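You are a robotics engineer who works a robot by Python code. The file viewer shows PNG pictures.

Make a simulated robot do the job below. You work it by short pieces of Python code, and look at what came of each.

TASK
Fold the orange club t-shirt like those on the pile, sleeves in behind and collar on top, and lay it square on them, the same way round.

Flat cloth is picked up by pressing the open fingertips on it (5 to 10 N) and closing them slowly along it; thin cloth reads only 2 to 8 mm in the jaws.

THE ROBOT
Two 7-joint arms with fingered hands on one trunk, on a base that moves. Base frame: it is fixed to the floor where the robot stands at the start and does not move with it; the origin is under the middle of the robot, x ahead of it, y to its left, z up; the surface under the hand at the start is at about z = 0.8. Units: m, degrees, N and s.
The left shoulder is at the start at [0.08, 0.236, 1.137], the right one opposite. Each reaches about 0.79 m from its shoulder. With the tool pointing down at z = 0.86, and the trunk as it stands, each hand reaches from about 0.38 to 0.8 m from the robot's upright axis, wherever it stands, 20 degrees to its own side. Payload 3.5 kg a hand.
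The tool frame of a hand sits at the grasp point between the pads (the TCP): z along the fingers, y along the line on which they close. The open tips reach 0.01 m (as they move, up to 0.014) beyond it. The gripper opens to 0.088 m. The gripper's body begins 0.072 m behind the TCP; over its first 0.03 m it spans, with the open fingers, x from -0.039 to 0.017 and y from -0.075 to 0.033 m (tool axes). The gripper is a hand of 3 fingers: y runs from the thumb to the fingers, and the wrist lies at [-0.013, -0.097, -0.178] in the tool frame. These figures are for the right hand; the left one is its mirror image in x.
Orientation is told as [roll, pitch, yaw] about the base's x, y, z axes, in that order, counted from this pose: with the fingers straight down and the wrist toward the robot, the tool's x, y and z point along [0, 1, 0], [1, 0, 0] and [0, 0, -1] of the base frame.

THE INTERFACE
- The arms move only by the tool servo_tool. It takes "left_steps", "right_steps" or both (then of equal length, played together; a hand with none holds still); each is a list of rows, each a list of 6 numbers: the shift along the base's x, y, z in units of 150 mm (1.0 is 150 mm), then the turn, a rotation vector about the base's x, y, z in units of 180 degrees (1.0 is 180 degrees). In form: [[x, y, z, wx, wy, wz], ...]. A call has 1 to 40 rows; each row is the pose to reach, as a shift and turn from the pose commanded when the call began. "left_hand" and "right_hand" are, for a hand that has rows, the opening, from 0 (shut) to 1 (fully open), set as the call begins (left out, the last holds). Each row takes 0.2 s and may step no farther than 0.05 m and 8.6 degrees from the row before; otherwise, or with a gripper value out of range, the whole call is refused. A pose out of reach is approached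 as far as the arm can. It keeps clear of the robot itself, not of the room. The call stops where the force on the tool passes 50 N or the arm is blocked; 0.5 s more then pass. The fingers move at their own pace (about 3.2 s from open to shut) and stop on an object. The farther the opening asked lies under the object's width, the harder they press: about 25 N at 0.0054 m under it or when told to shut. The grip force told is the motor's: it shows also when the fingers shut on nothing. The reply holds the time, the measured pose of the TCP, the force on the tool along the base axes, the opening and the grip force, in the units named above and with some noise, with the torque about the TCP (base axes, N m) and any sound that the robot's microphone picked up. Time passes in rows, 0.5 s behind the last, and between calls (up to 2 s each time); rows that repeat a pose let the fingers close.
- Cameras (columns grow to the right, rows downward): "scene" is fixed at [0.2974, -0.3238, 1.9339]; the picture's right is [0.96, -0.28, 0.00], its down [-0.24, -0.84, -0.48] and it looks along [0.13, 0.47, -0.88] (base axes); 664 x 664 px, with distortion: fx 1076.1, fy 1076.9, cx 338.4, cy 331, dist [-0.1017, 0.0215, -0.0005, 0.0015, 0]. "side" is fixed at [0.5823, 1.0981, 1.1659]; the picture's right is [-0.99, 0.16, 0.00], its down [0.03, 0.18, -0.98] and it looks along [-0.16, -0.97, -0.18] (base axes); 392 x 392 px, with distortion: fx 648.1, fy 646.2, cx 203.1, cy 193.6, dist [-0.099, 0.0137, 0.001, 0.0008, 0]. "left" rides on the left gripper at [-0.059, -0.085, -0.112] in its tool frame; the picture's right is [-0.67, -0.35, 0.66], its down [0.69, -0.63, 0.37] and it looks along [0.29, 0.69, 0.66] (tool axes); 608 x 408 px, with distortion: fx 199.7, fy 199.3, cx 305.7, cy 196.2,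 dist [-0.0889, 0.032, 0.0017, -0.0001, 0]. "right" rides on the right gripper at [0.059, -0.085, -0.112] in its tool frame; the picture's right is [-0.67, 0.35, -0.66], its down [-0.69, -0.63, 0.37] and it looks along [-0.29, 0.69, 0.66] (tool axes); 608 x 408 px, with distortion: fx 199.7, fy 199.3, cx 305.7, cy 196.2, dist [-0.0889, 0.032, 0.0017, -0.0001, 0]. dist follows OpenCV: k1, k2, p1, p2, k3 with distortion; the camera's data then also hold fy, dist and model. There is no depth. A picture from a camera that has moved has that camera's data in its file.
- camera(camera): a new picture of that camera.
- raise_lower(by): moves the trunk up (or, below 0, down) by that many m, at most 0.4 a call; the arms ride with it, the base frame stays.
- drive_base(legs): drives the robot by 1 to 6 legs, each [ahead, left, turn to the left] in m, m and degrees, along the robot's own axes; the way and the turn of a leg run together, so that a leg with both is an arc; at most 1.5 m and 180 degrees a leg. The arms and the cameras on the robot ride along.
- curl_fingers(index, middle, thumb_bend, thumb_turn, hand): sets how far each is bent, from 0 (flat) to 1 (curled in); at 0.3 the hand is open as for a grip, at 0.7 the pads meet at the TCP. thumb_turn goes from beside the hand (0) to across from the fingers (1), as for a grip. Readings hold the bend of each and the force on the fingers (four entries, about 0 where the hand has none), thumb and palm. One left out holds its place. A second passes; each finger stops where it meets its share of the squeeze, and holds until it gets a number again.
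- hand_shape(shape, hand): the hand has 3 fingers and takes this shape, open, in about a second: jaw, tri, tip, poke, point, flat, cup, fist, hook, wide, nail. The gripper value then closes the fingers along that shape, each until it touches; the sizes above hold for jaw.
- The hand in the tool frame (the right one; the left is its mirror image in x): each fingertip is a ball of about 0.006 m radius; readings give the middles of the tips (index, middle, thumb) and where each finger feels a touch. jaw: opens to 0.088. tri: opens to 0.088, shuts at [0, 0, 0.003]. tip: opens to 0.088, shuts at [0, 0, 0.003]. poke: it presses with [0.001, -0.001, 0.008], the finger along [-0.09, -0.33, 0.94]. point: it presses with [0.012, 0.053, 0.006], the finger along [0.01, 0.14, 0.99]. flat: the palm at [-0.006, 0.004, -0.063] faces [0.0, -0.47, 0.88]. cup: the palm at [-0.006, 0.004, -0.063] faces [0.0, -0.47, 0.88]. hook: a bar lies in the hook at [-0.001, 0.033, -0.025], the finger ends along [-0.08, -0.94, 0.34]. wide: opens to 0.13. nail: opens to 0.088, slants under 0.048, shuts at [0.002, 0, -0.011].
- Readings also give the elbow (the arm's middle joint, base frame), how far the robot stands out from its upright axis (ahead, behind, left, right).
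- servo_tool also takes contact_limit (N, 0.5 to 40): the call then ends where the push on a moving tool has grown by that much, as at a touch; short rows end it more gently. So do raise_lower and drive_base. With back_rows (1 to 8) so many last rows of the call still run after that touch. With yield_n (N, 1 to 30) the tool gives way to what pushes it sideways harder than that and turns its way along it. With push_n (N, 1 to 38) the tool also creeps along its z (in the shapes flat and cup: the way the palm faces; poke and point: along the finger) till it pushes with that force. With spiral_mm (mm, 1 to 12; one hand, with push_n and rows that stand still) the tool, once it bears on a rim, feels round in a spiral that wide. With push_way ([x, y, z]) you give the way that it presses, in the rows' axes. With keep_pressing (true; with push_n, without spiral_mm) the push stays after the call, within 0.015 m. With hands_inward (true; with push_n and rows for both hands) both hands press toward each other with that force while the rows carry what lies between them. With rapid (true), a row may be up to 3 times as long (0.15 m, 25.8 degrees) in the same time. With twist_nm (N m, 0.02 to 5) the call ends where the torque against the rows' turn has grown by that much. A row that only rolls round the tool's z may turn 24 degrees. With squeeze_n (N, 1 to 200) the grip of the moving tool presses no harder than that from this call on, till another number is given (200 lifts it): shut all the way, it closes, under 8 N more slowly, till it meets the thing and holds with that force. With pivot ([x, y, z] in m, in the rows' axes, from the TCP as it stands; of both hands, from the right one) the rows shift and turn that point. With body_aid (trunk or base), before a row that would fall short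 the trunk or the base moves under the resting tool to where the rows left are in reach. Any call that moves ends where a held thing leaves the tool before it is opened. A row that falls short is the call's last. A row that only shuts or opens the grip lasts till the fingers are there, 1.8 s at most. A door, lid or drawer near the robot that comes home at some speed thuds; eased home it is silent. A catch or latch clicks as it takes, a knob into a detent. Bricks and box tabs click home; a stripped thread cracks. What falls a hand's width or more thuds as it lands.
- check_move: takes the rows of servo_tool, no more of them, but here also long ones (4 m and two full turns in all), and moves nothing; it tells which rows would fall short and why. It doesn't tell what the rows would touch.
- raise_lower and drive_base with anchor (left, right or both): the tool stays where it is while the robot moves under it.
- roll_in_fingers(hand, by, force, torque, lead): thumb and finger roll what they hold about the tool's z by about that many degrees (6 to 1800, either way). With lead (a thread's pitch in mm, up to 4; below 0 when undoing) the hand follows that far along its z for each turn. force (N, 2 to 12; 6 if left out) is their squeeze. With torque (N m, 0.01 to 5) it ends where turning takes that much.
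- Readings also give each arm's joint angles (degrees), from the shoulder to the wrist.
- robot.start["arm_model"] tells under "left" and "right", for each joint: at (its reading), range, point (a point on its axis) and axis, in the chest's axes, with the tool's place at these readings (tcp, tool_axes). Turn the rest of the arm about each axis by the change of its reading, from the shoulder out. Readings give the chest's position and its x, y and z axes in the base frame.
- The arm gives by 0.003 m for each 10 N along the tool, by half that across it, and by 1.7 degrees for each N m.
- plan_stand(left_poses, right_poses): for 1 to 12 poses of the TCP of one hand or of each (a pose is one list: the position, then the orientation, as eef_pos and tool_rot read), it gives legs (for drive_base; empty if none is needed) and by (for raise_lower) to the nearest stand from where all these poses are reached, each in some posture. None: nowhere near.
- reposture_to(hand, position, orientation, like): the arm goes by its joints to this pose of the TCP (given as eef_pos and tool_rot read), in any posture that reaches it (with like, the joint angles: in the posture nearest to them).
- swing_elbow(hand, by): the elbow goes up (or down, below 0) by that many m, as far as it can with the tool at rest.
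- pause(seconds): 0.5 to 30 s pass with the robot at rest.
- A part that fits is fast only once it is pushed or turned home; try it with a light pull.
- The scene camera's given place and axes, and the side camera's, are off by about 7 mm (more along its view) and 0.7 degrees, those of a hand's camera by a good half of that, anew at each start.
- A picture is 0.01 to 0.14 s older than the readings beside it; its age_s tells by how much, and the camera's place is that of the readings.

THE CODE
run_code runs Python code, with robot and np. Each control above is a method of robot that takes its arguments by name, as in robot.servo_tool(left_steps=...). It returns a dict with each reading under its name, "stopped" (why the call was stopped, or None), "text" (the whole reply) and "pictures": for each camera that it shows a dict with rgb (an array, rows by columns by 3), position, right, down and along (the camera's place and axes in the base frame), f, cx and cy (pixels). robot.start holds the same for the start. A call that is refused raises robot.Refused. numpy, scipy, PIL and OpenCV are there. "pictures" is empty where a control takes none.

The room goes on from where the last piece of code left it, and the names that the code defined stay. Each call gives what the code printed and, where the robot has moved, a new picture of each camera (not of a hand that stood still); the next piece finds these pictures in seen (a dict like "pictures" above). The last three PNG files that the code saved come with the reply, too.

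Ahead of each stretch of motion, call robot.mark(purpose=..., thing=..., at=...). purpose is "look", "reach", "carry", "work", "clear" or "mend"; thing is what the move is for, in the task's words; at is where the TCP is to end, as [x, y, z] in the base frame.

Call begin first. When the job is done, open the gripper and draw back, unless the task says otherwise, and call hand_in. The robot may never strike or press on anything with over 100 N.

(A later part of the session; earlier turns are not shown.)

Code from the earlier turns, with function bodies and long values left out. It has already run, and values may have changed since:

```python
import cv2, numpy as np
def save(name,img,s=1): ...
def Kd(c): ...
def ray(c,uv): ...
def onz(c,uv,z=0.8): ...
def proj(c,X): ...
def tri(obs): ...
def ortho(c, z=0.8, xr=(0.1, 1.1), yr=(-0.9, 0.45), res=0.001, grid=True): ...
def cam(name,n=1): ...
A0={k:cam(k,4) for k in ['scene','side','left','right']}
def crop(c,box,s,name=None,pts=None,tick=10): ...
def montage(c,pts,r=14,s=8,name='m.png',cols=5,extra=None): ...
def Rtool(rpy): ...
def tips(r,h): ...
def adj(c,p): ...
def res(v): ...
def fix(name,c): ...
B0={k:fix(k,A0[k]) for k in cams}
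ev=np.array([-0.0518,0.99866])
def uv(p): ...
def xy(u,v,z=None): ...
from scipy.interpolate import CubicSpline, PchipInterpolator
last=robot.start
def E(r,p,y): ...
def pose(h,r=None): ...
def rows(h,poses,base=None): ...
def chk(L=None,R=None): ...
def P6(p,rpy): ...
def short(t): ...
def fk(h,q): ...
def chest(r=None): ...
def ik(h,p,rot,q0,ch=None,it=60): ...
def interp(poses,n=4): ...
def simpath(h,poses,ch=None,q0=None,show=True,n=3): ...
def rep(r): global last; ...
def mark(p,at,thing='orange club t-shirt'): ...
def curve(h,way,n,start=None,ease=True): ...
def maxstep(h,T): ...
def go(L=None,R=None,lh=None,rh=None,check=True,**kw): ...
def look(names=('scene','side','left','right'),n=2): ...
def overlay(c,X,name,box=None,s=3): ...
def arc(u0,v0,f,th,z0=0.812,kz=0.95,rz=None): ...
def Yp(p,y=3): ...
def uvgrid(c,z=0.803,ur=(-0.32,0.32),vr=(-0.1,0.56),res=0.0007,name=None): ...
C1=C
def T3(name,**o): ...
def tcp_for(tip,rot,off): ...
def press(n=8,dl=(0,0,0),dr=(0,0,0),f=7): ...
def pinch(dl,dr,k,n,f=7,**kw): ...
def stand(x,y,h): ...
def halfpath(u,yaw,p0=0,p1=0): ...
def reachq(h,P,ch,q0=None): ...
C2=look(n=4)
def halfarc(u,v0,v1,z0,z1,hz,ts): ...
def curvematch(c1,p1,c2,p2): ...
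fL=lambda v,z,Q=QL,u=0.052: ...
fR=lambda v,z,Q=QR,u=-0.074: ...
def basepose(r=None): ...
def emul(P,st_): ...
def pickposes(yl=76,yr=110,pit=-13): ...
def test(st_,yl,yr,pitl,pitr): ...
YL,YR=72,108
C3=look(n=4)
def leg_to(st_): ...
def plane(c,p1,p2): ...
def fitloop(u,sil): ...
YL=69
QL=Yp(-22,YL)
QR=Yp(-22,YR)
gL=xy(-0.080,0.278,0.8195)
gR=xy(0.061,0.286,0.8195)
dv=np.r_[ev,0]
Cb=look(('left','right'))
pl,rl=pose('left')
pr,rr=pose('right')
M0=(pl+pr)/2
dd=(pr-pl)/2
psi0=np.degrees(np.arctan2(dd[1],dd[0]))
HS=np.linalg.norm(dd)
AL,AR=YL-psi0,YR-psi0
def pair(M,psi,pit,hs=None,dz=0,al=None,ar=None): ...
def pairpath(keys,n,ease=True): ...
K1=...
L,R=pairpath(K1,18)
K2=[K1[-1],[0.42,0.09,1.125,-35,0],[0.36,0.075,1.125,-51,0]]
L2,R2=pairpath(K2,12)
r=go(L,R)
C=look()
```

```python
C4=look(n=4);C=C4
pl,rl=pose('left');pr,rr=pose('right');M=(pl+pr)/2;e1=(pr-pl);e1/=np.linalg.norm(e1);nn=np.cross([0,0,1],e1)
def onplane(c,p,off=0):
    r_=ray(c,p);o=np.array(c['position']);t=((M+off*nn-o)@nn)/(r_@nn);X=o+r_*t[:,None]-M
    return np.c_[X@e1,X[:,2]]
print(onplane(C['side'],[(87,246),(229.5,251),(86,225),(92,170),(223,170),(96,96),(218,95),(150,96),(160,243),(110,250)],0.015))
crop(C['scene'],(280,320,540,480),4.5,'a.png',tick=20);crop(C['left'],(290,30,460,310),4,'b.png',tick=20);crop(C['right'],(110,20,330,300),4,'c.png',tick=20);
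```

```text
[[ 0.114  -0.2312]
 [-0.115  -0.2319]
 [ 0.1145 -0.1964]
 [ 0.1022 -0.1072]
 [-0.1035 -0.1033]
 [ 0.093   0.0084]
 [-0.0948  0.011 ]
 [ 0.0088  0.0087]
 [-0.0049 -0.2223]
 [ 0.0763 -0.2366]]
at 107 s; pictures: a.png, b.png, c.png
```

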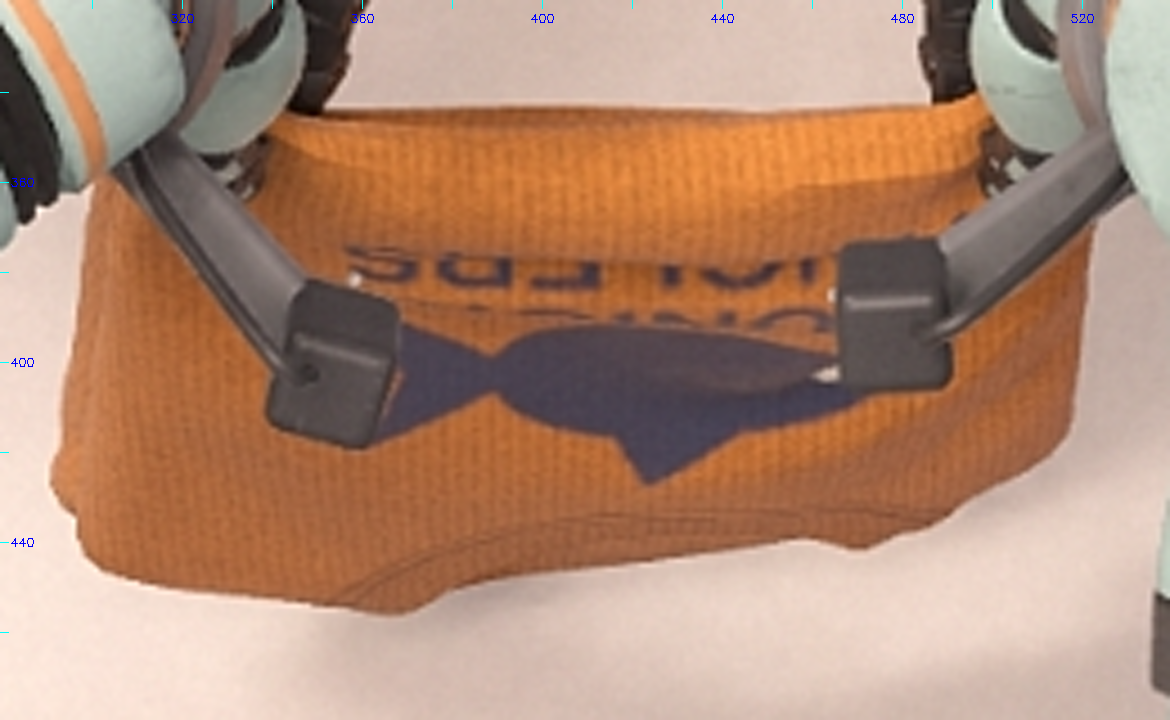

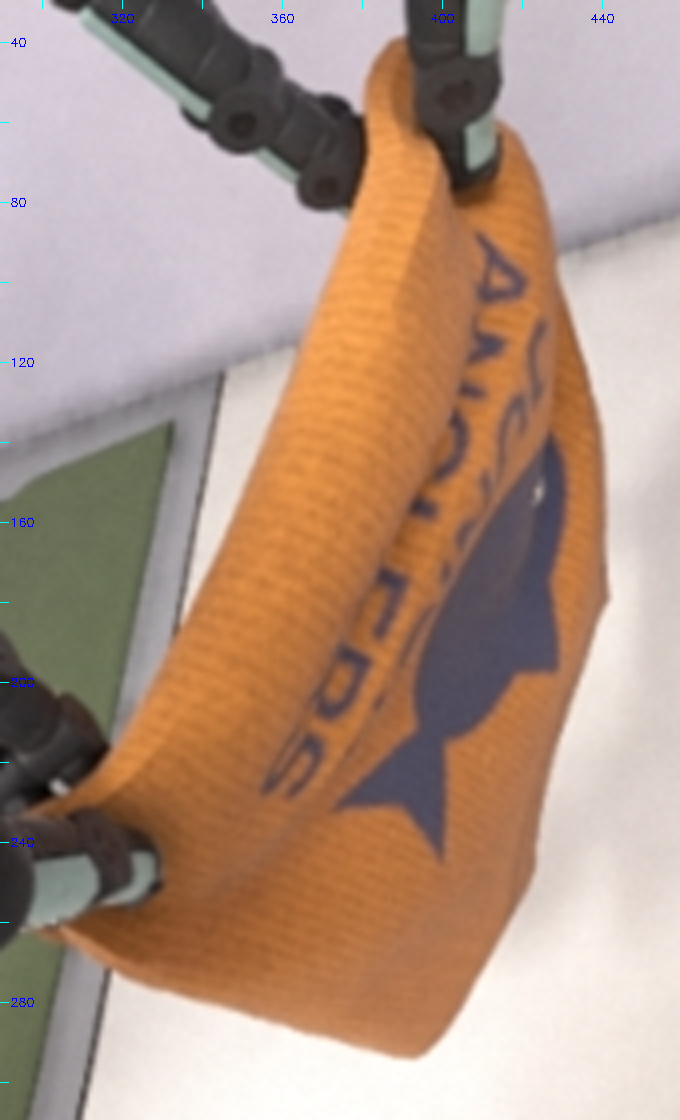

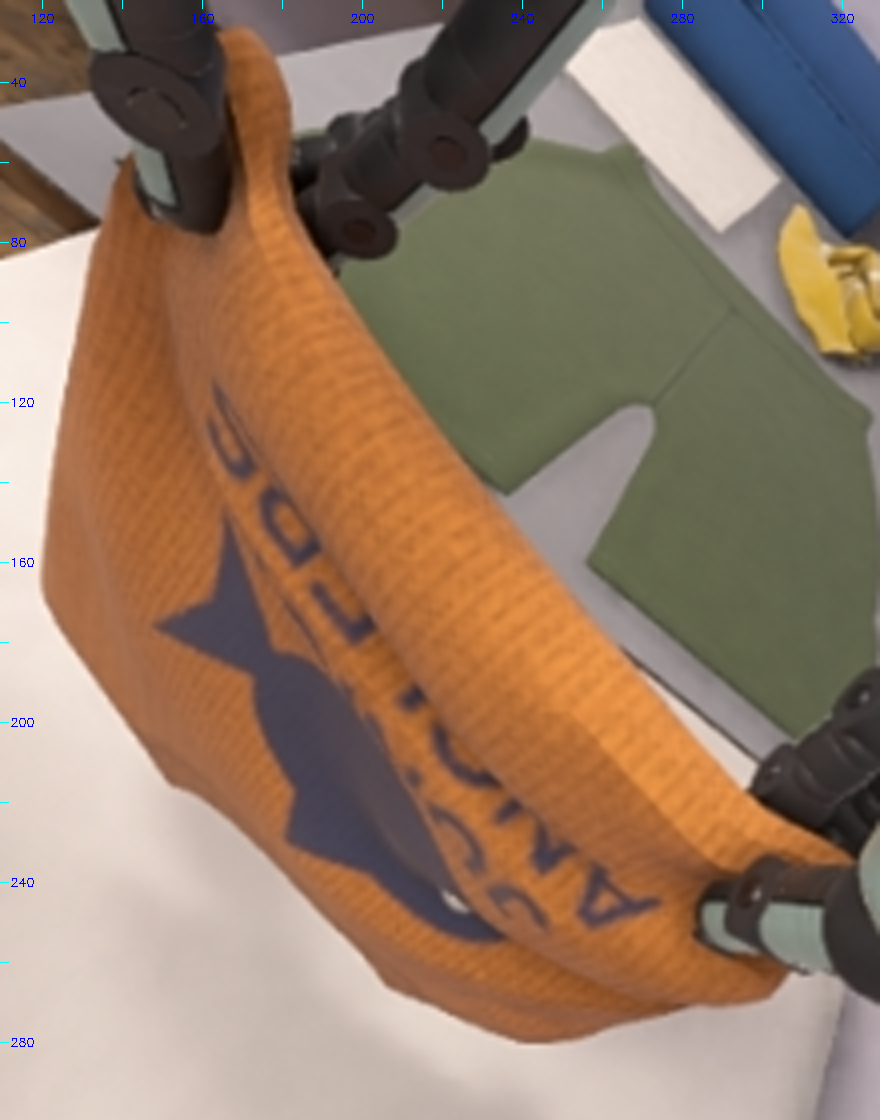

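```python
def TM(name,**o):
    X,e=tri([(C[k],p) for k,p in o.items()]);d=X-M;print(name,'along %.4f normal %.4f z %.4f'%(d@e1,d@nn,d[2]),e);return X
TM('collar near',scene=(369,456),left=(423.5,246),right=(152,215))
TM('collar far',scene=(471,441.5),left=(441.5,180),right=(207,266))
TM('shoulder near',scene=(301,445),left=(394,293.5),right=(120,168))
TM('shoulder far',scene=(516,418),right=(243,280))
TM('fin',scene=(424,427.5),left=(428.5,197.5),right=(181,229))
TM('tail tip',scene=(363,418.5),left=(400.5,245),right=(148.5,176))
TM('eye',scene=(463,402.5),left=(424,152),right=(223.5,244.5))
TM('hem near',scene=(291,427),side=(229.5,251))
crop(A0['side'],(0,190,130,260),9,'a.png',tick=10)
# pile features from stored views
Pv=dict(r0=B0['right'],r1=C1['right'],l2=C2['left'],r2=C2['right'],sd=B0['side'],l0=B0['left'],l3=C3['left'])
def TP(name,**o):
    X,e=tri([(Pv[k],p) for k,p in o.items()]);print(name,X,e);return X
TP('tipL',l2=(299,92.5),sd=(115.5,217.5))
TP('tipR',l2=(296,73.5),sd=(110,208),r0=(331,299.5))
TP('fin',l2=(269.5,104),sd=(67,211.5),r1=(434,304))
TP('eye',l2=(263,104.5),sd=(53.5,209.3))
TP('tail',l2=(266,121),r0=(312.5,238.5),r1=(406,268))
TP('bottom near L',l2=(305.5,121),r0=(276.5,262.5),r1=(333,347),sd=(107.5,245),r2=(281.5,207))
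TP('top hem corner L',l2=(296,112),r1=(376.5,347),sd=(108.5,226),r0=(284.5,259))
for k in ['l2','r2']: save(k+'.png',ortho(Pv[k],0.852,xr=(0.48,0.86),yr=(-0.5,-0.17),res=0.0005))
```

```text
collar near along -0.0338 normal -0.0171 z -0.1996 [0.0033, 0.0033, 0.0013]
collar far along 0.0655 normal -0.0086 z -0.1901 [0.0013, 0.0003, 0.0014]
shoulder near along -0.1055 normal -0.0093 z -0.1926 [0.0005, 0.0011, 0.0015]
shoulder far along 0.1144 normal 0.0144 z -0.1853 [0.0001, 0.0001]
fin along 0.0108 normal -0.0276 z -0.1104 [0.0015, 0.0004, 0.0011]
tail tip along -0.0465 normal -0.0240 z -0.0975 [0.001, 0.0009, 0.0008]
eye along 0.0464 normal -0.0170 z -0.0810 [0.0004, 0.0003, 0.0006]
hem near along -0.1163 normal 0.0276 z -0.2283 [0.0006, 0.0006]
tipL [ 0.5448 -0.278   0.8518] [0.0005, 0.0005]
tipR [ 0.5574 -0.3969  0.8479] [0.0038, 0.0034, 0.0032]
fin [ 0.6509 -0.335   0.8561] [0.0013, 0.0004, 0.0012]
eye [ 0.6821 -0.3606  0.8571] [0.0001, 0.0001]
tail [ 0.6603 -0.2745  0.8535] [0.0031, 0.0007, 0.0034]
bottom near L [ 0.5659 -0.2353  0.804 ] [0.0009, 0.0011, 0.0008, 0.0018, 0.0007]
top hem corner L [ 0.5625 -0.2297  0.845 ] [0.0025, 0.0018, 0.0013, 0.0031]
at 107 s; pictures: a.png, l2.png, r2.png
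```

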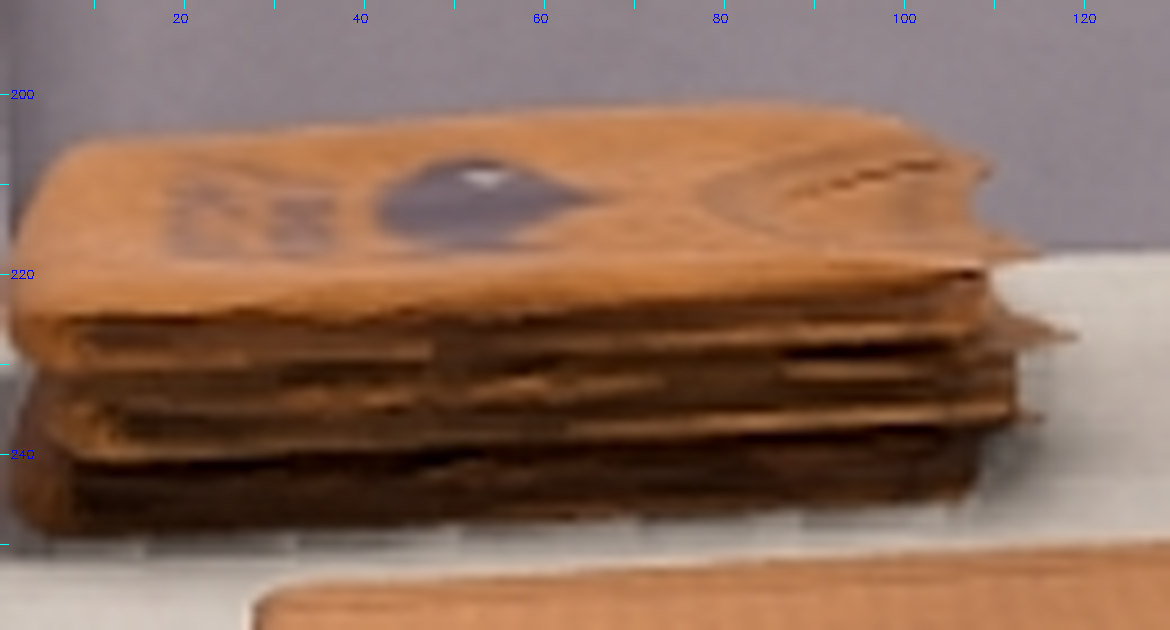

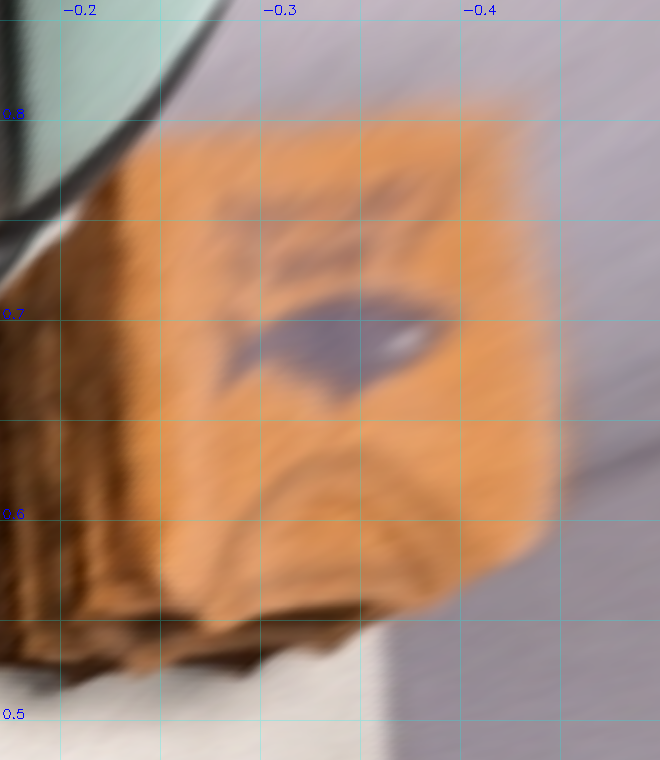

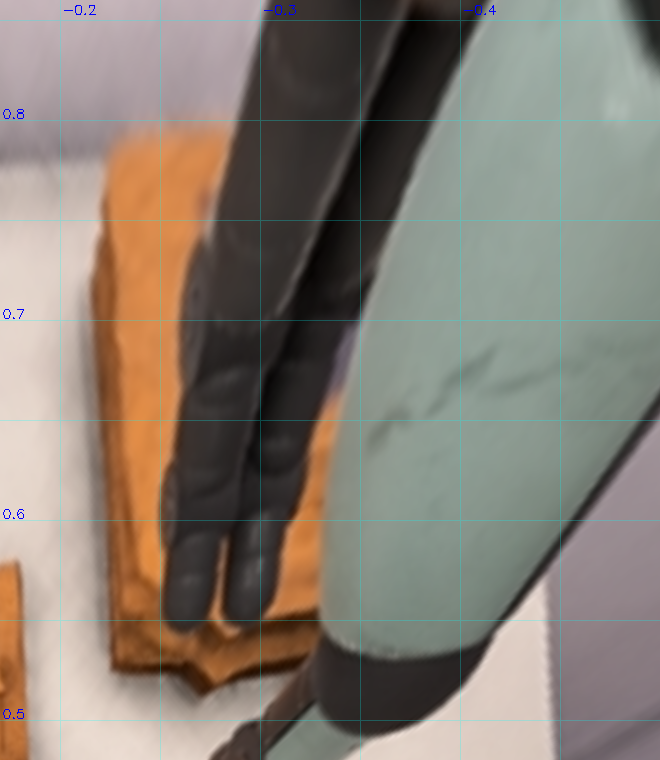

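```python
print('dresser foot',onz(C2['left'],[(580,55),(607,28)],0.0),'top corner if z=.7/.8',onz(B0['side'],[(236,195)],0.7),onz(B0['side'],[(236,195)],0.8))
ST2=(-0.008,-0.335,3.5)
print(leg_to(ST2))
AX=3.5;PSI=AX-90
def pc(x): return -0.335+(x-0.55)*np.tan(np.radians(AX))
Kc=[[M[0],M[1],M[2],psi0-22,0],[0.42,0.085,1.125,-35,0]]
endrel=emul([(np.array([0.485,pc(0.485),1.125]),E(0,0,PSI))],ST2)[0]
Kc.append([*endrel[0],endrel[1].as_euler('xyz',degrees=True)[2],0]);print(Kc[-1])
L,R=pairpath(Kc,12)
KL=[[0.485,pc(0.485),1.125,PSI,0],[0.50,pc(0.5),1.065,PSI,0],[0.56,pc(0.56),1.055,PSI,0],[0.65,pc(0.65),0.995,PSI,0],[0.72,pc(0.72),0.925,PSI,0],[0.77,pc(0.77),0.885,PSI,0],[0.785,pc(0.785),0.885,PSI,-5]]
L2,R2=pairpath(KL,20)
print(short(chk(L+emul(L2,ST2),R+emul(R2,ST2))))
```

```text
dresser foot [[-0.252  -0.7051  0.    ]
 [-0.326  -0.7673  0.    ]] top corner if z=.7/.8 [[ 0.0619 -1.2625  0.7   ]] [[ 0.1734 -0.7571  0.8   ]]
[0.00021574687360849363, -0.10673119946722265, -33.6]
[np.float64(0.36813021868293483), np.float64(0.03311069682201523), np.float64(1.125), np.float64(-52.9), 0]
left hand would fall short: row 30, 31 (row 30: the arm is stretched; short by 0.003 m and 0.0 degrees; another posture of the arm reaches the last pose; with body_aid the robot looks for a place from which the rows are in reach)
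at 107 s; pictures: scene, side
```

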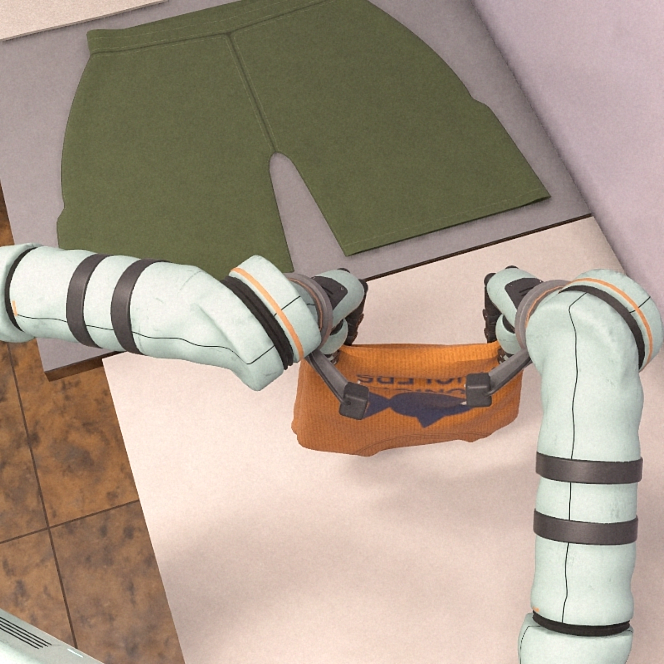

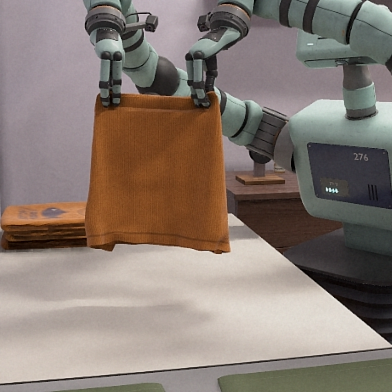

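```python
im=C2['left']['rgb'].astype(float);im=(255*(im/255)**0.6).astype(np.uint8)
crop(im,(440,0,608,90),7,'a.png',tick=10)
for ST2 in [(0.0,-0.335,1.5),(-0.002,-0.33,0),(0.0,-0.345,2)]:
    endrel=emul([(np.array([0.485,pc(0.485),1.125]),E(0,0,PSI))],ST2)[0]
    Kc[-1]=[*endrel[0],endrel[1].as_euler('xyz',degrees=True)[2],0]
    L,R=pairpath(Kc,12)
    print(ST2,short(chk(L+emul(L2,ST2),R+emul(R2,ST2))))
```

```text
(0.0, -0.335, 1.5) every row is in reach
(-0.002, -0.33, 0) every row is in reach
(0.0, -0.345, 2) every row is in reach
at 107 s; pictures: scene, side, a.png
```

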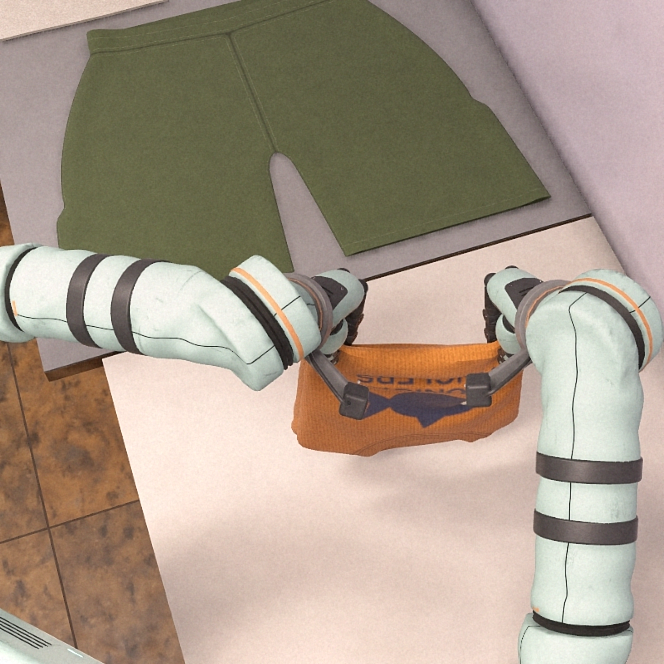

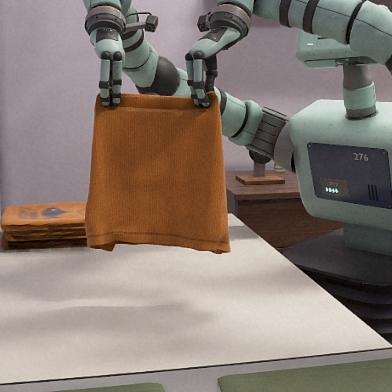

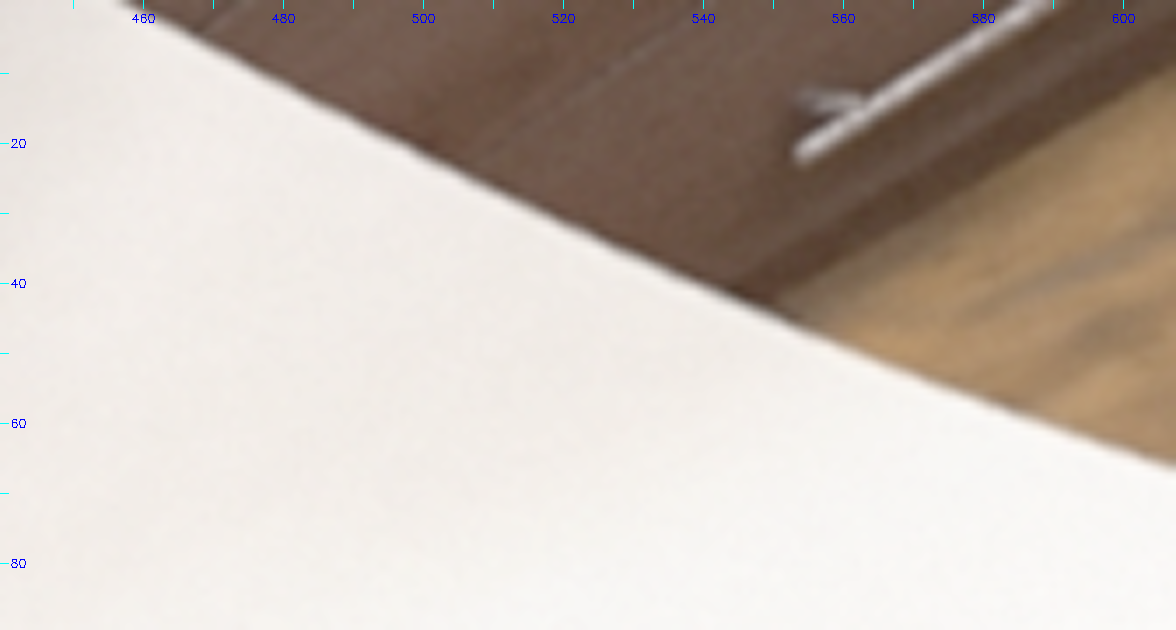

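```python
print('dresser foot',onz(C2['left'],[(551,42),(607,9)],0.0))
ST2=(0.0,-0.335,1.5)
endrel=emul([(np.array([0.485,pc(0.485),1.125]),E(0,0,PSI))],ST2)[0]
Kc[-1]=[*endrel[0],endrel[1].as_euler('xyz',degrees=True)[2],0]
assert onz(C2['left'],[(551,42)],0.0)[0,1]<-0.75
L,R=pairpath(Kc,12)
mark('carry',[0.77,-0.3215,0.885])
r=go(L,R)
r=rep(robot.drive_base(legs=[leg_to(ST2)]));print(r['robot x, y, heading'],r['left_elbow'],r['right_elbow'])
```

```text
dresser foot [[-0.2486 -0.8507  0.    ]
 [-0.3629 -0.8573  0.    ]]
t 109.5 stopped: None
  l [0.3068 0.0984 1.1243] uv [-0.2201  0.2909] [-0.2, 0.1, 11.4] F [1.0, -2.6, -0.8] w 0.0 gf 25.3 ff [0.0, 0.0, 0.0, 0.1, 0.1, 0.0] q [ 126.   58.  -52.  104.  132. -117.   92.]
  r [ 0.3957 -0.0118  1.1241] uv [-0.1371  0.1762] [0.1, -0.1, 50.2] F [-1.4, 1.7, -1.1] w 0.0 gf 24.3 ff [0.0, 0.0, 0.0, 0.0, 0.0, 0.0] q [ 144.   69.  -77.  108.  133. -104.   94.]
t 111.8 stopped: None
  l [ 0.4814 -0.2804  1.1245] uv [-0.0654 -0.0964] [-0.2, 0.1, -25.2] F [-1.0, -0.7, 0.2] w 0.0 gf 24.7 ff [0.0, 0.0, 0.0, 0.0, 0.0, 0.1] q [ 126.   58.  -52.  104.  132. -117.   92.]
  r [ 0.4867 -0.4215  1.1242] uv [-0.0674 -0.2376] [0.0, -0.1, 13.7] F [-1.0, -0.4, -1.6] w 0.0 gf 25.5 ff [0.0, 0.1, 0.0, 0.0, 0.1, 0.0] q [ 144.   68.  -77.  108.  133. -104.   94.]
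[-0.0016, -0.3388, 0.8] [0.359, 0.022, 1.168] [0.31, -0.72, 1.218]
at 112 s; pictures: scene, right, left, side
```

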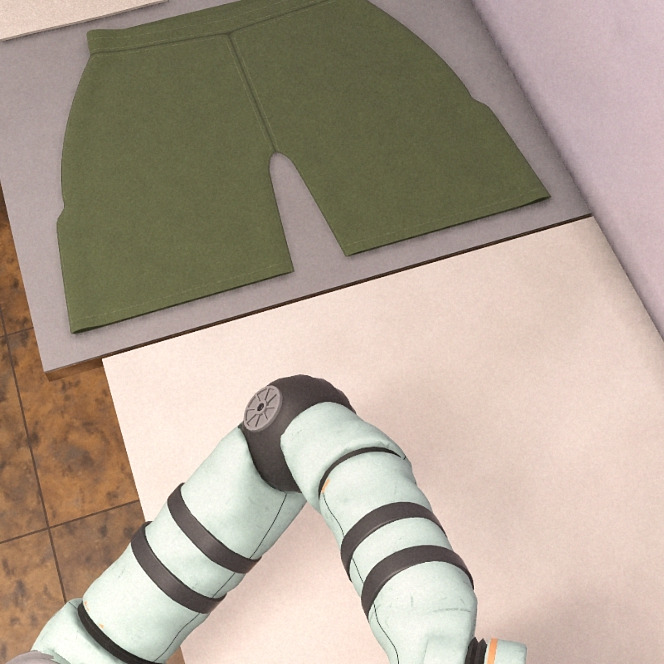

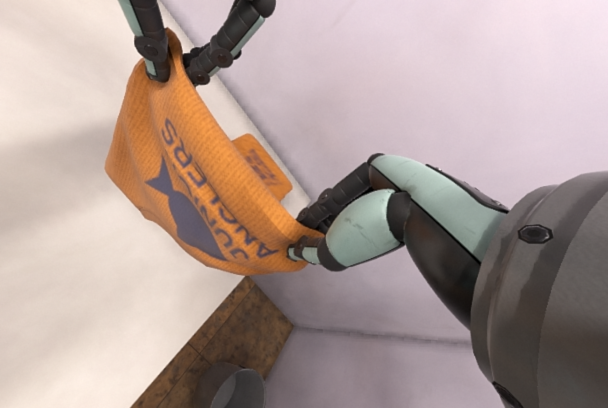

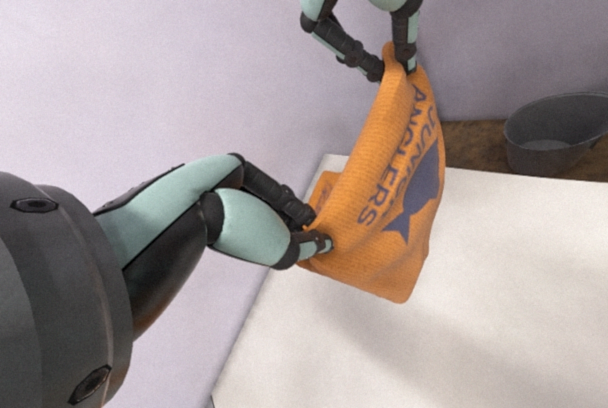

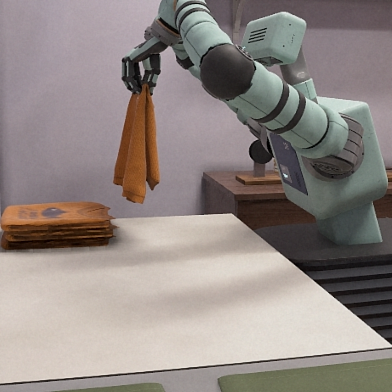

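```python
C5=look(n=4);C=C5
crop(C['side'],(0,70,200,260),6,'a.png',tick=10)
a=ortho(C['right'],0.855,xr=(0.62,0.9),yr=(-0.52,-0.14),res=0.0005);b=ortho(C['left'],0.855,xr=(0.62,0.9),yr=(-0.52,-0.14),res=0.0005)
save('b.png',np.hstack([a,b]))
save('c.png',np.hstack([crop(C['right'],(90,40,330,290),3,tick=20),crop(C['left'],(270,60,470,310),3,tick=20)]))
```

```text
at 113 s; pictures: a.png, b.png, c.png
```

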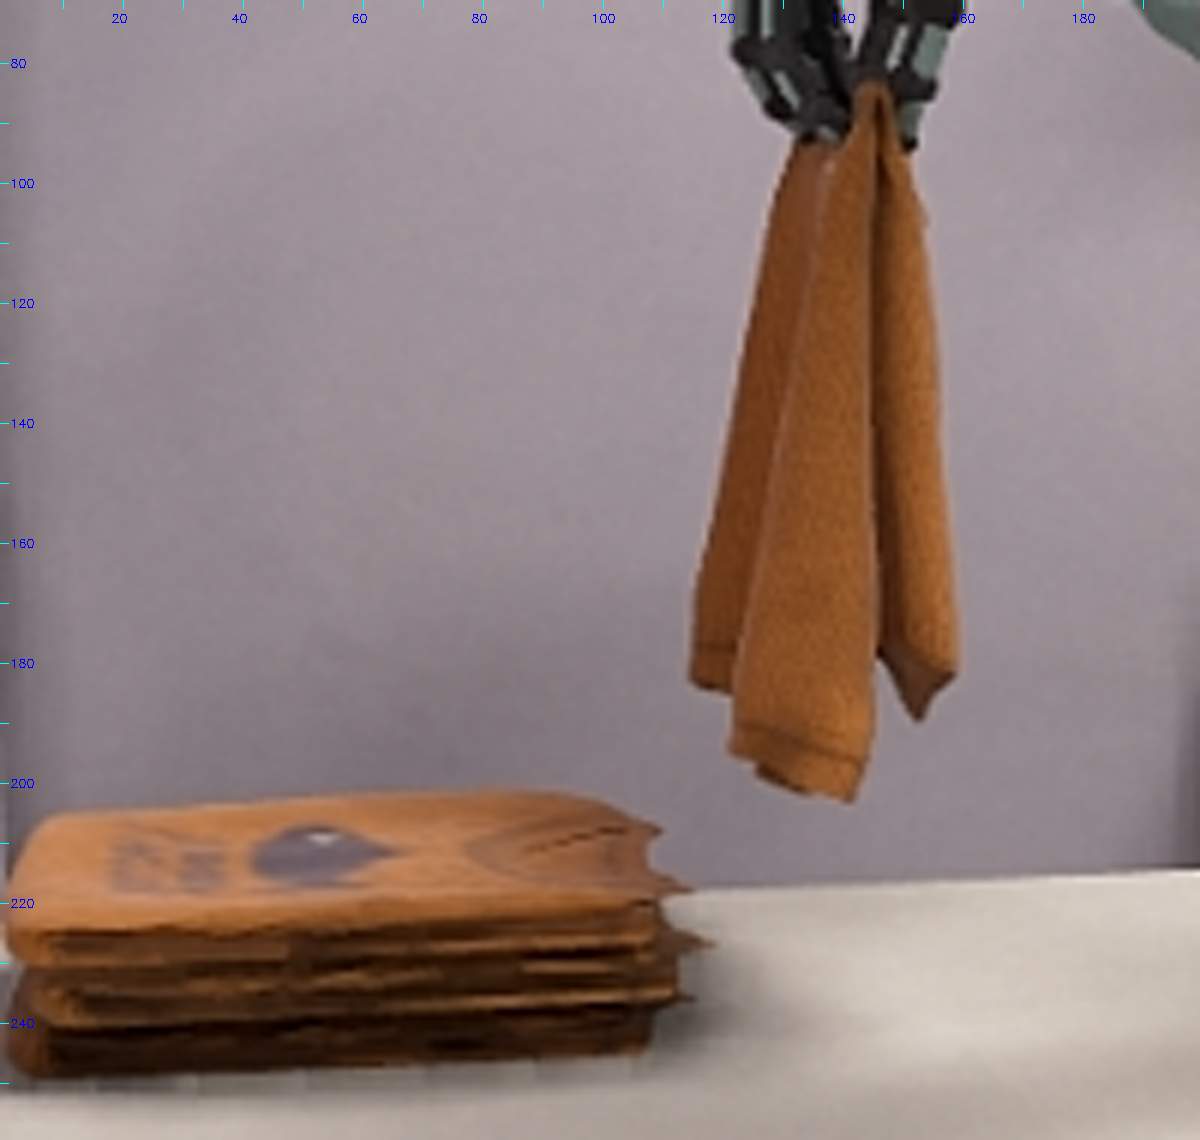

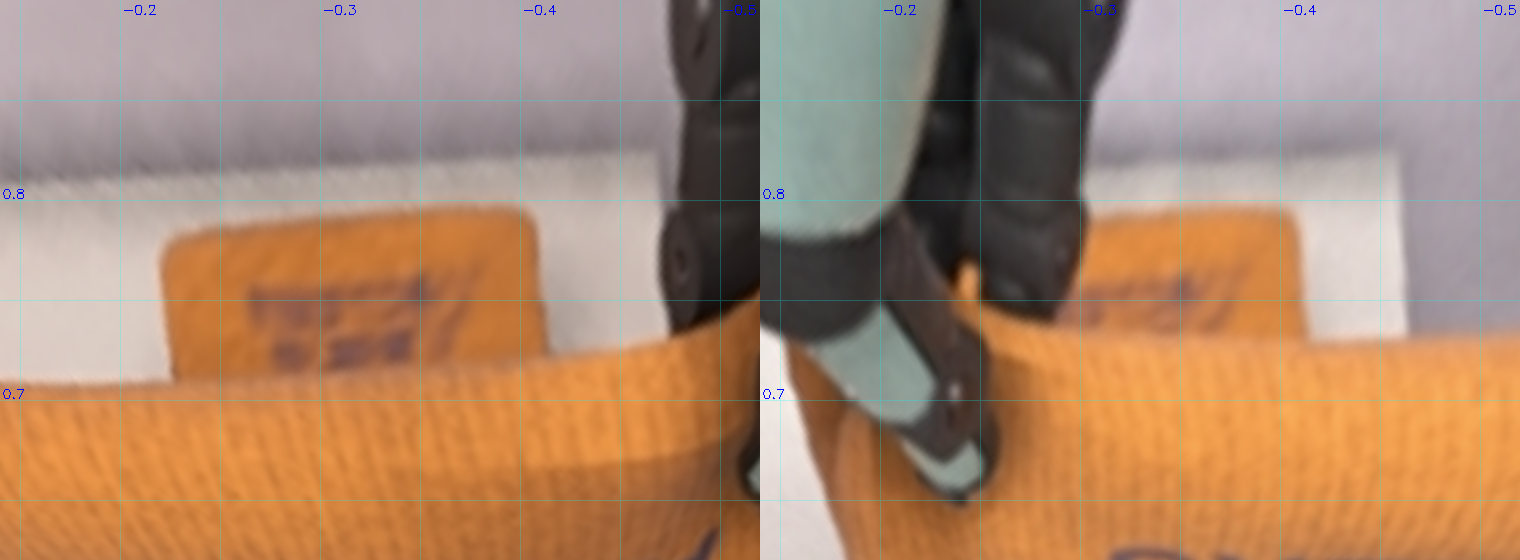

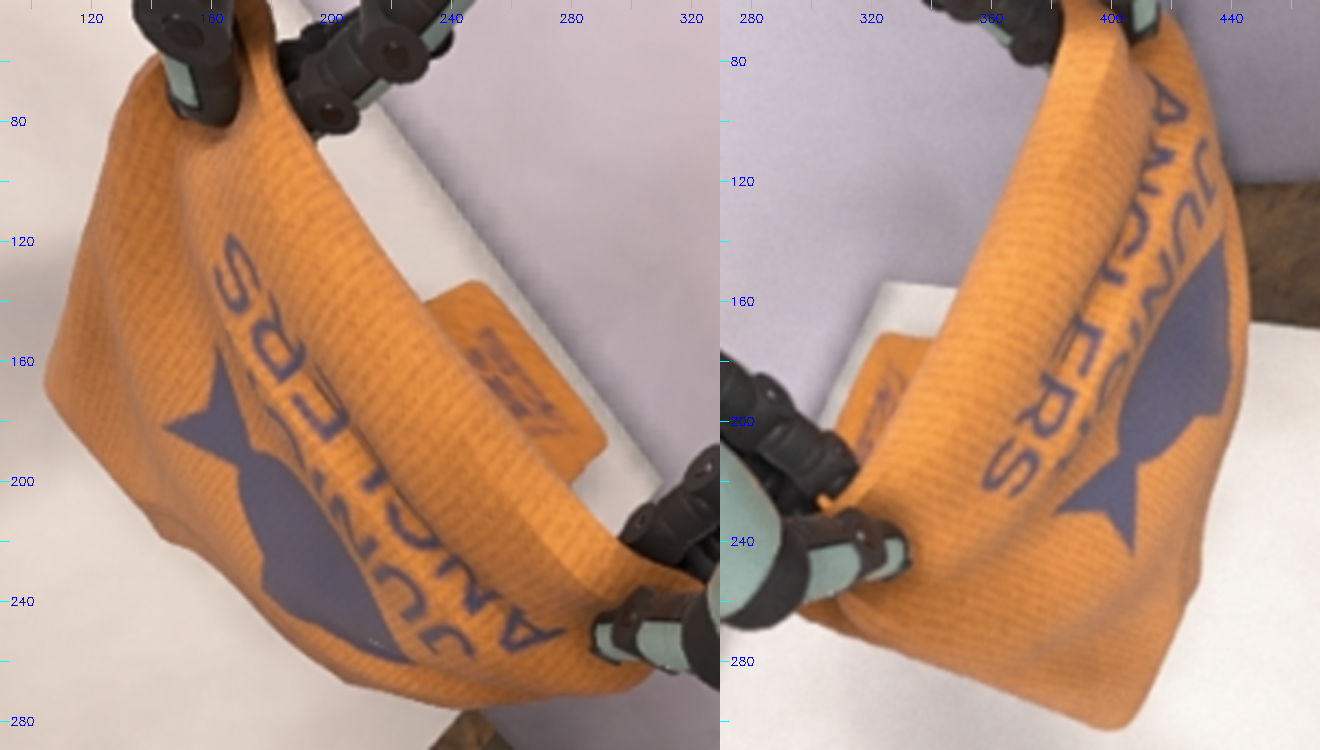

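```python
AX=4.3;PSI=AX-90
def pc(x): return -0.334+(x-0.55)*np.tan(np.radians(AX))
def cur():
    pl,rl=pose('left');pr,rr=pose('right');M=(pl+pr)/2;d=pr-pl
    return [M[0],M[1],M[2],np.degrees(np.arctan2(d[1],d[0])),last['left_tool_rot'][1]]
def K(x,z,pit=0,dy=0,dpsi=0): return [x,pc(x)+dy,z,PSI+dpsi,pit]
L,R=pairpath([cur(),K(0.476,1.085),K(0.484,1.056),K(0.53,1.053),K(0.59,1.046)],14)
mark('carry',[0.768,pc(0.768),0.885])
r=go(L,R)
C=look()
crop(C['side'],(0,90,200,260),6,'a.png',tick=10);
```

```text
t 117.2 stopped: None
  l [ 0.5851 -0.2624  1.0461] uv [ 0.0391 -0.0838] [0.1, 0.1, -23.4] F [-1.1, -1.5, 1.1] w 0.0 gf 25.1 ff [0.0, 0.1, 0.0, 0.1, 0.0, 0.1] q [ 110.   53.  -50.   95.  113. -108.   77.]
  r [ 0.5951 -0.4024  1.0461] uv [ 0.0418 -0.2242] [0.0, -0.1, 15.7] F [-2.2, 0.8, 0.3] w 0.0 gf 25.5 ff [0.0, 0.0, 0.1, 0.0, 0.1, 0.1] q [128.  59. -76.  95. 114. -92.  80.]
at 117 s; pictures: scene, right, left, side, a.png
```

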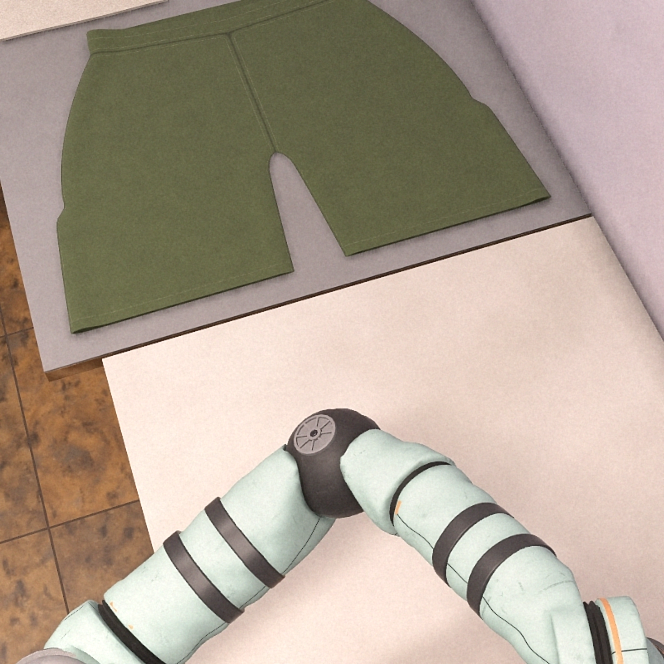

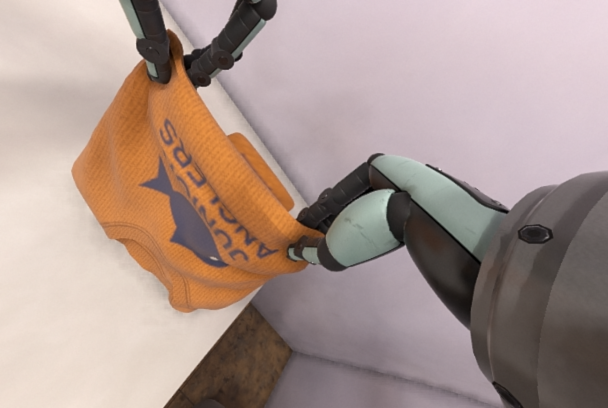

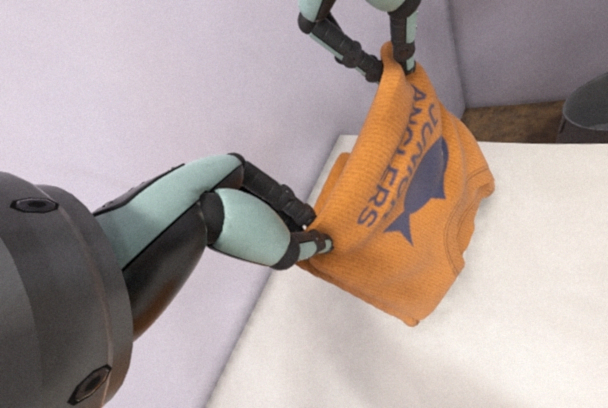

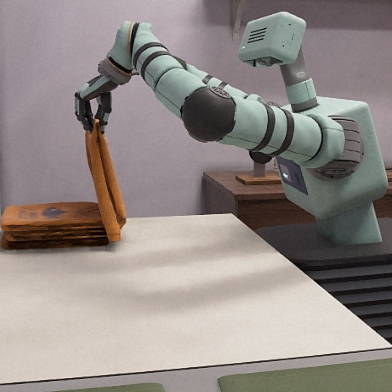

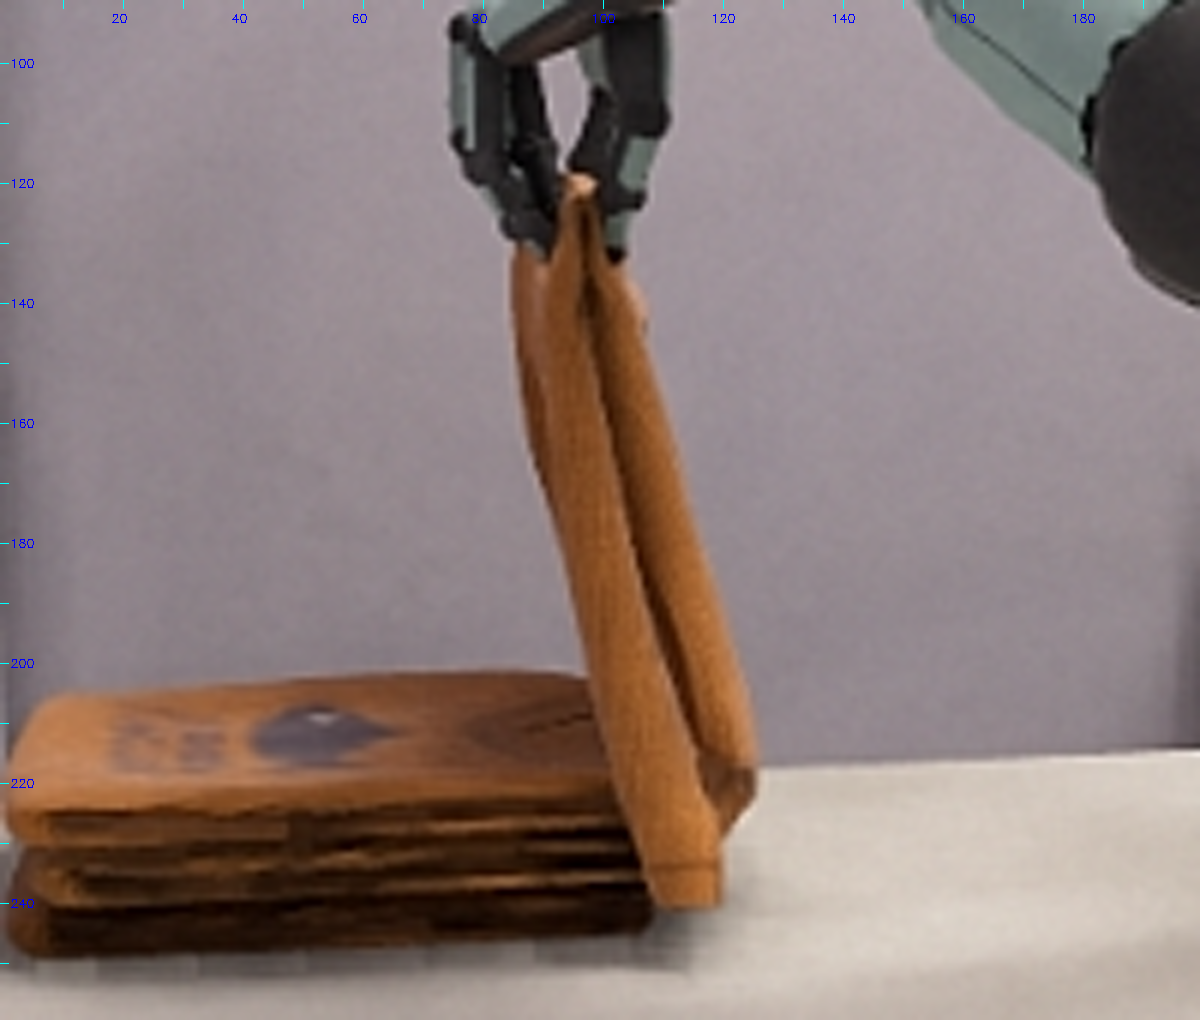

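```python
L,R=pairpath([cur(),K(0.65,1.022),K(0.705,0.972)],9)
r=go(L,R)
C=look()
crop(C['side'],(0,110,200,260),6,'a.png',tick=10);
```

```text
t 119.4 stopped: None
  l [ 0.7006 -0.2517  0.9714] uv [ 0.155  -0.0791] [-0.1, -0.1, -23.1] F [-0.3, -0.7, 0.3] w 0.0 gf 24.3 ff [0.0, 0.0, 0.0, 0.0, 0.0, 0.0] q [103.  41. -48.  70.  96. -95.  52.]
  r [ 0.7112 -0.3923  0.9715] uv [ 0.1583 -0.2201] [0.0, -0.1, 15.7] F [-1.5, 0.6, -0.8] w 0.0 gf 25.0 ff [0.0, 0.0, 0.0, 0.0, 0.0, 0.0] q [117.  44. -75.  67. 103. -81.  60.]
at 120 s; pictures: scene, right, left, side, a.png
```

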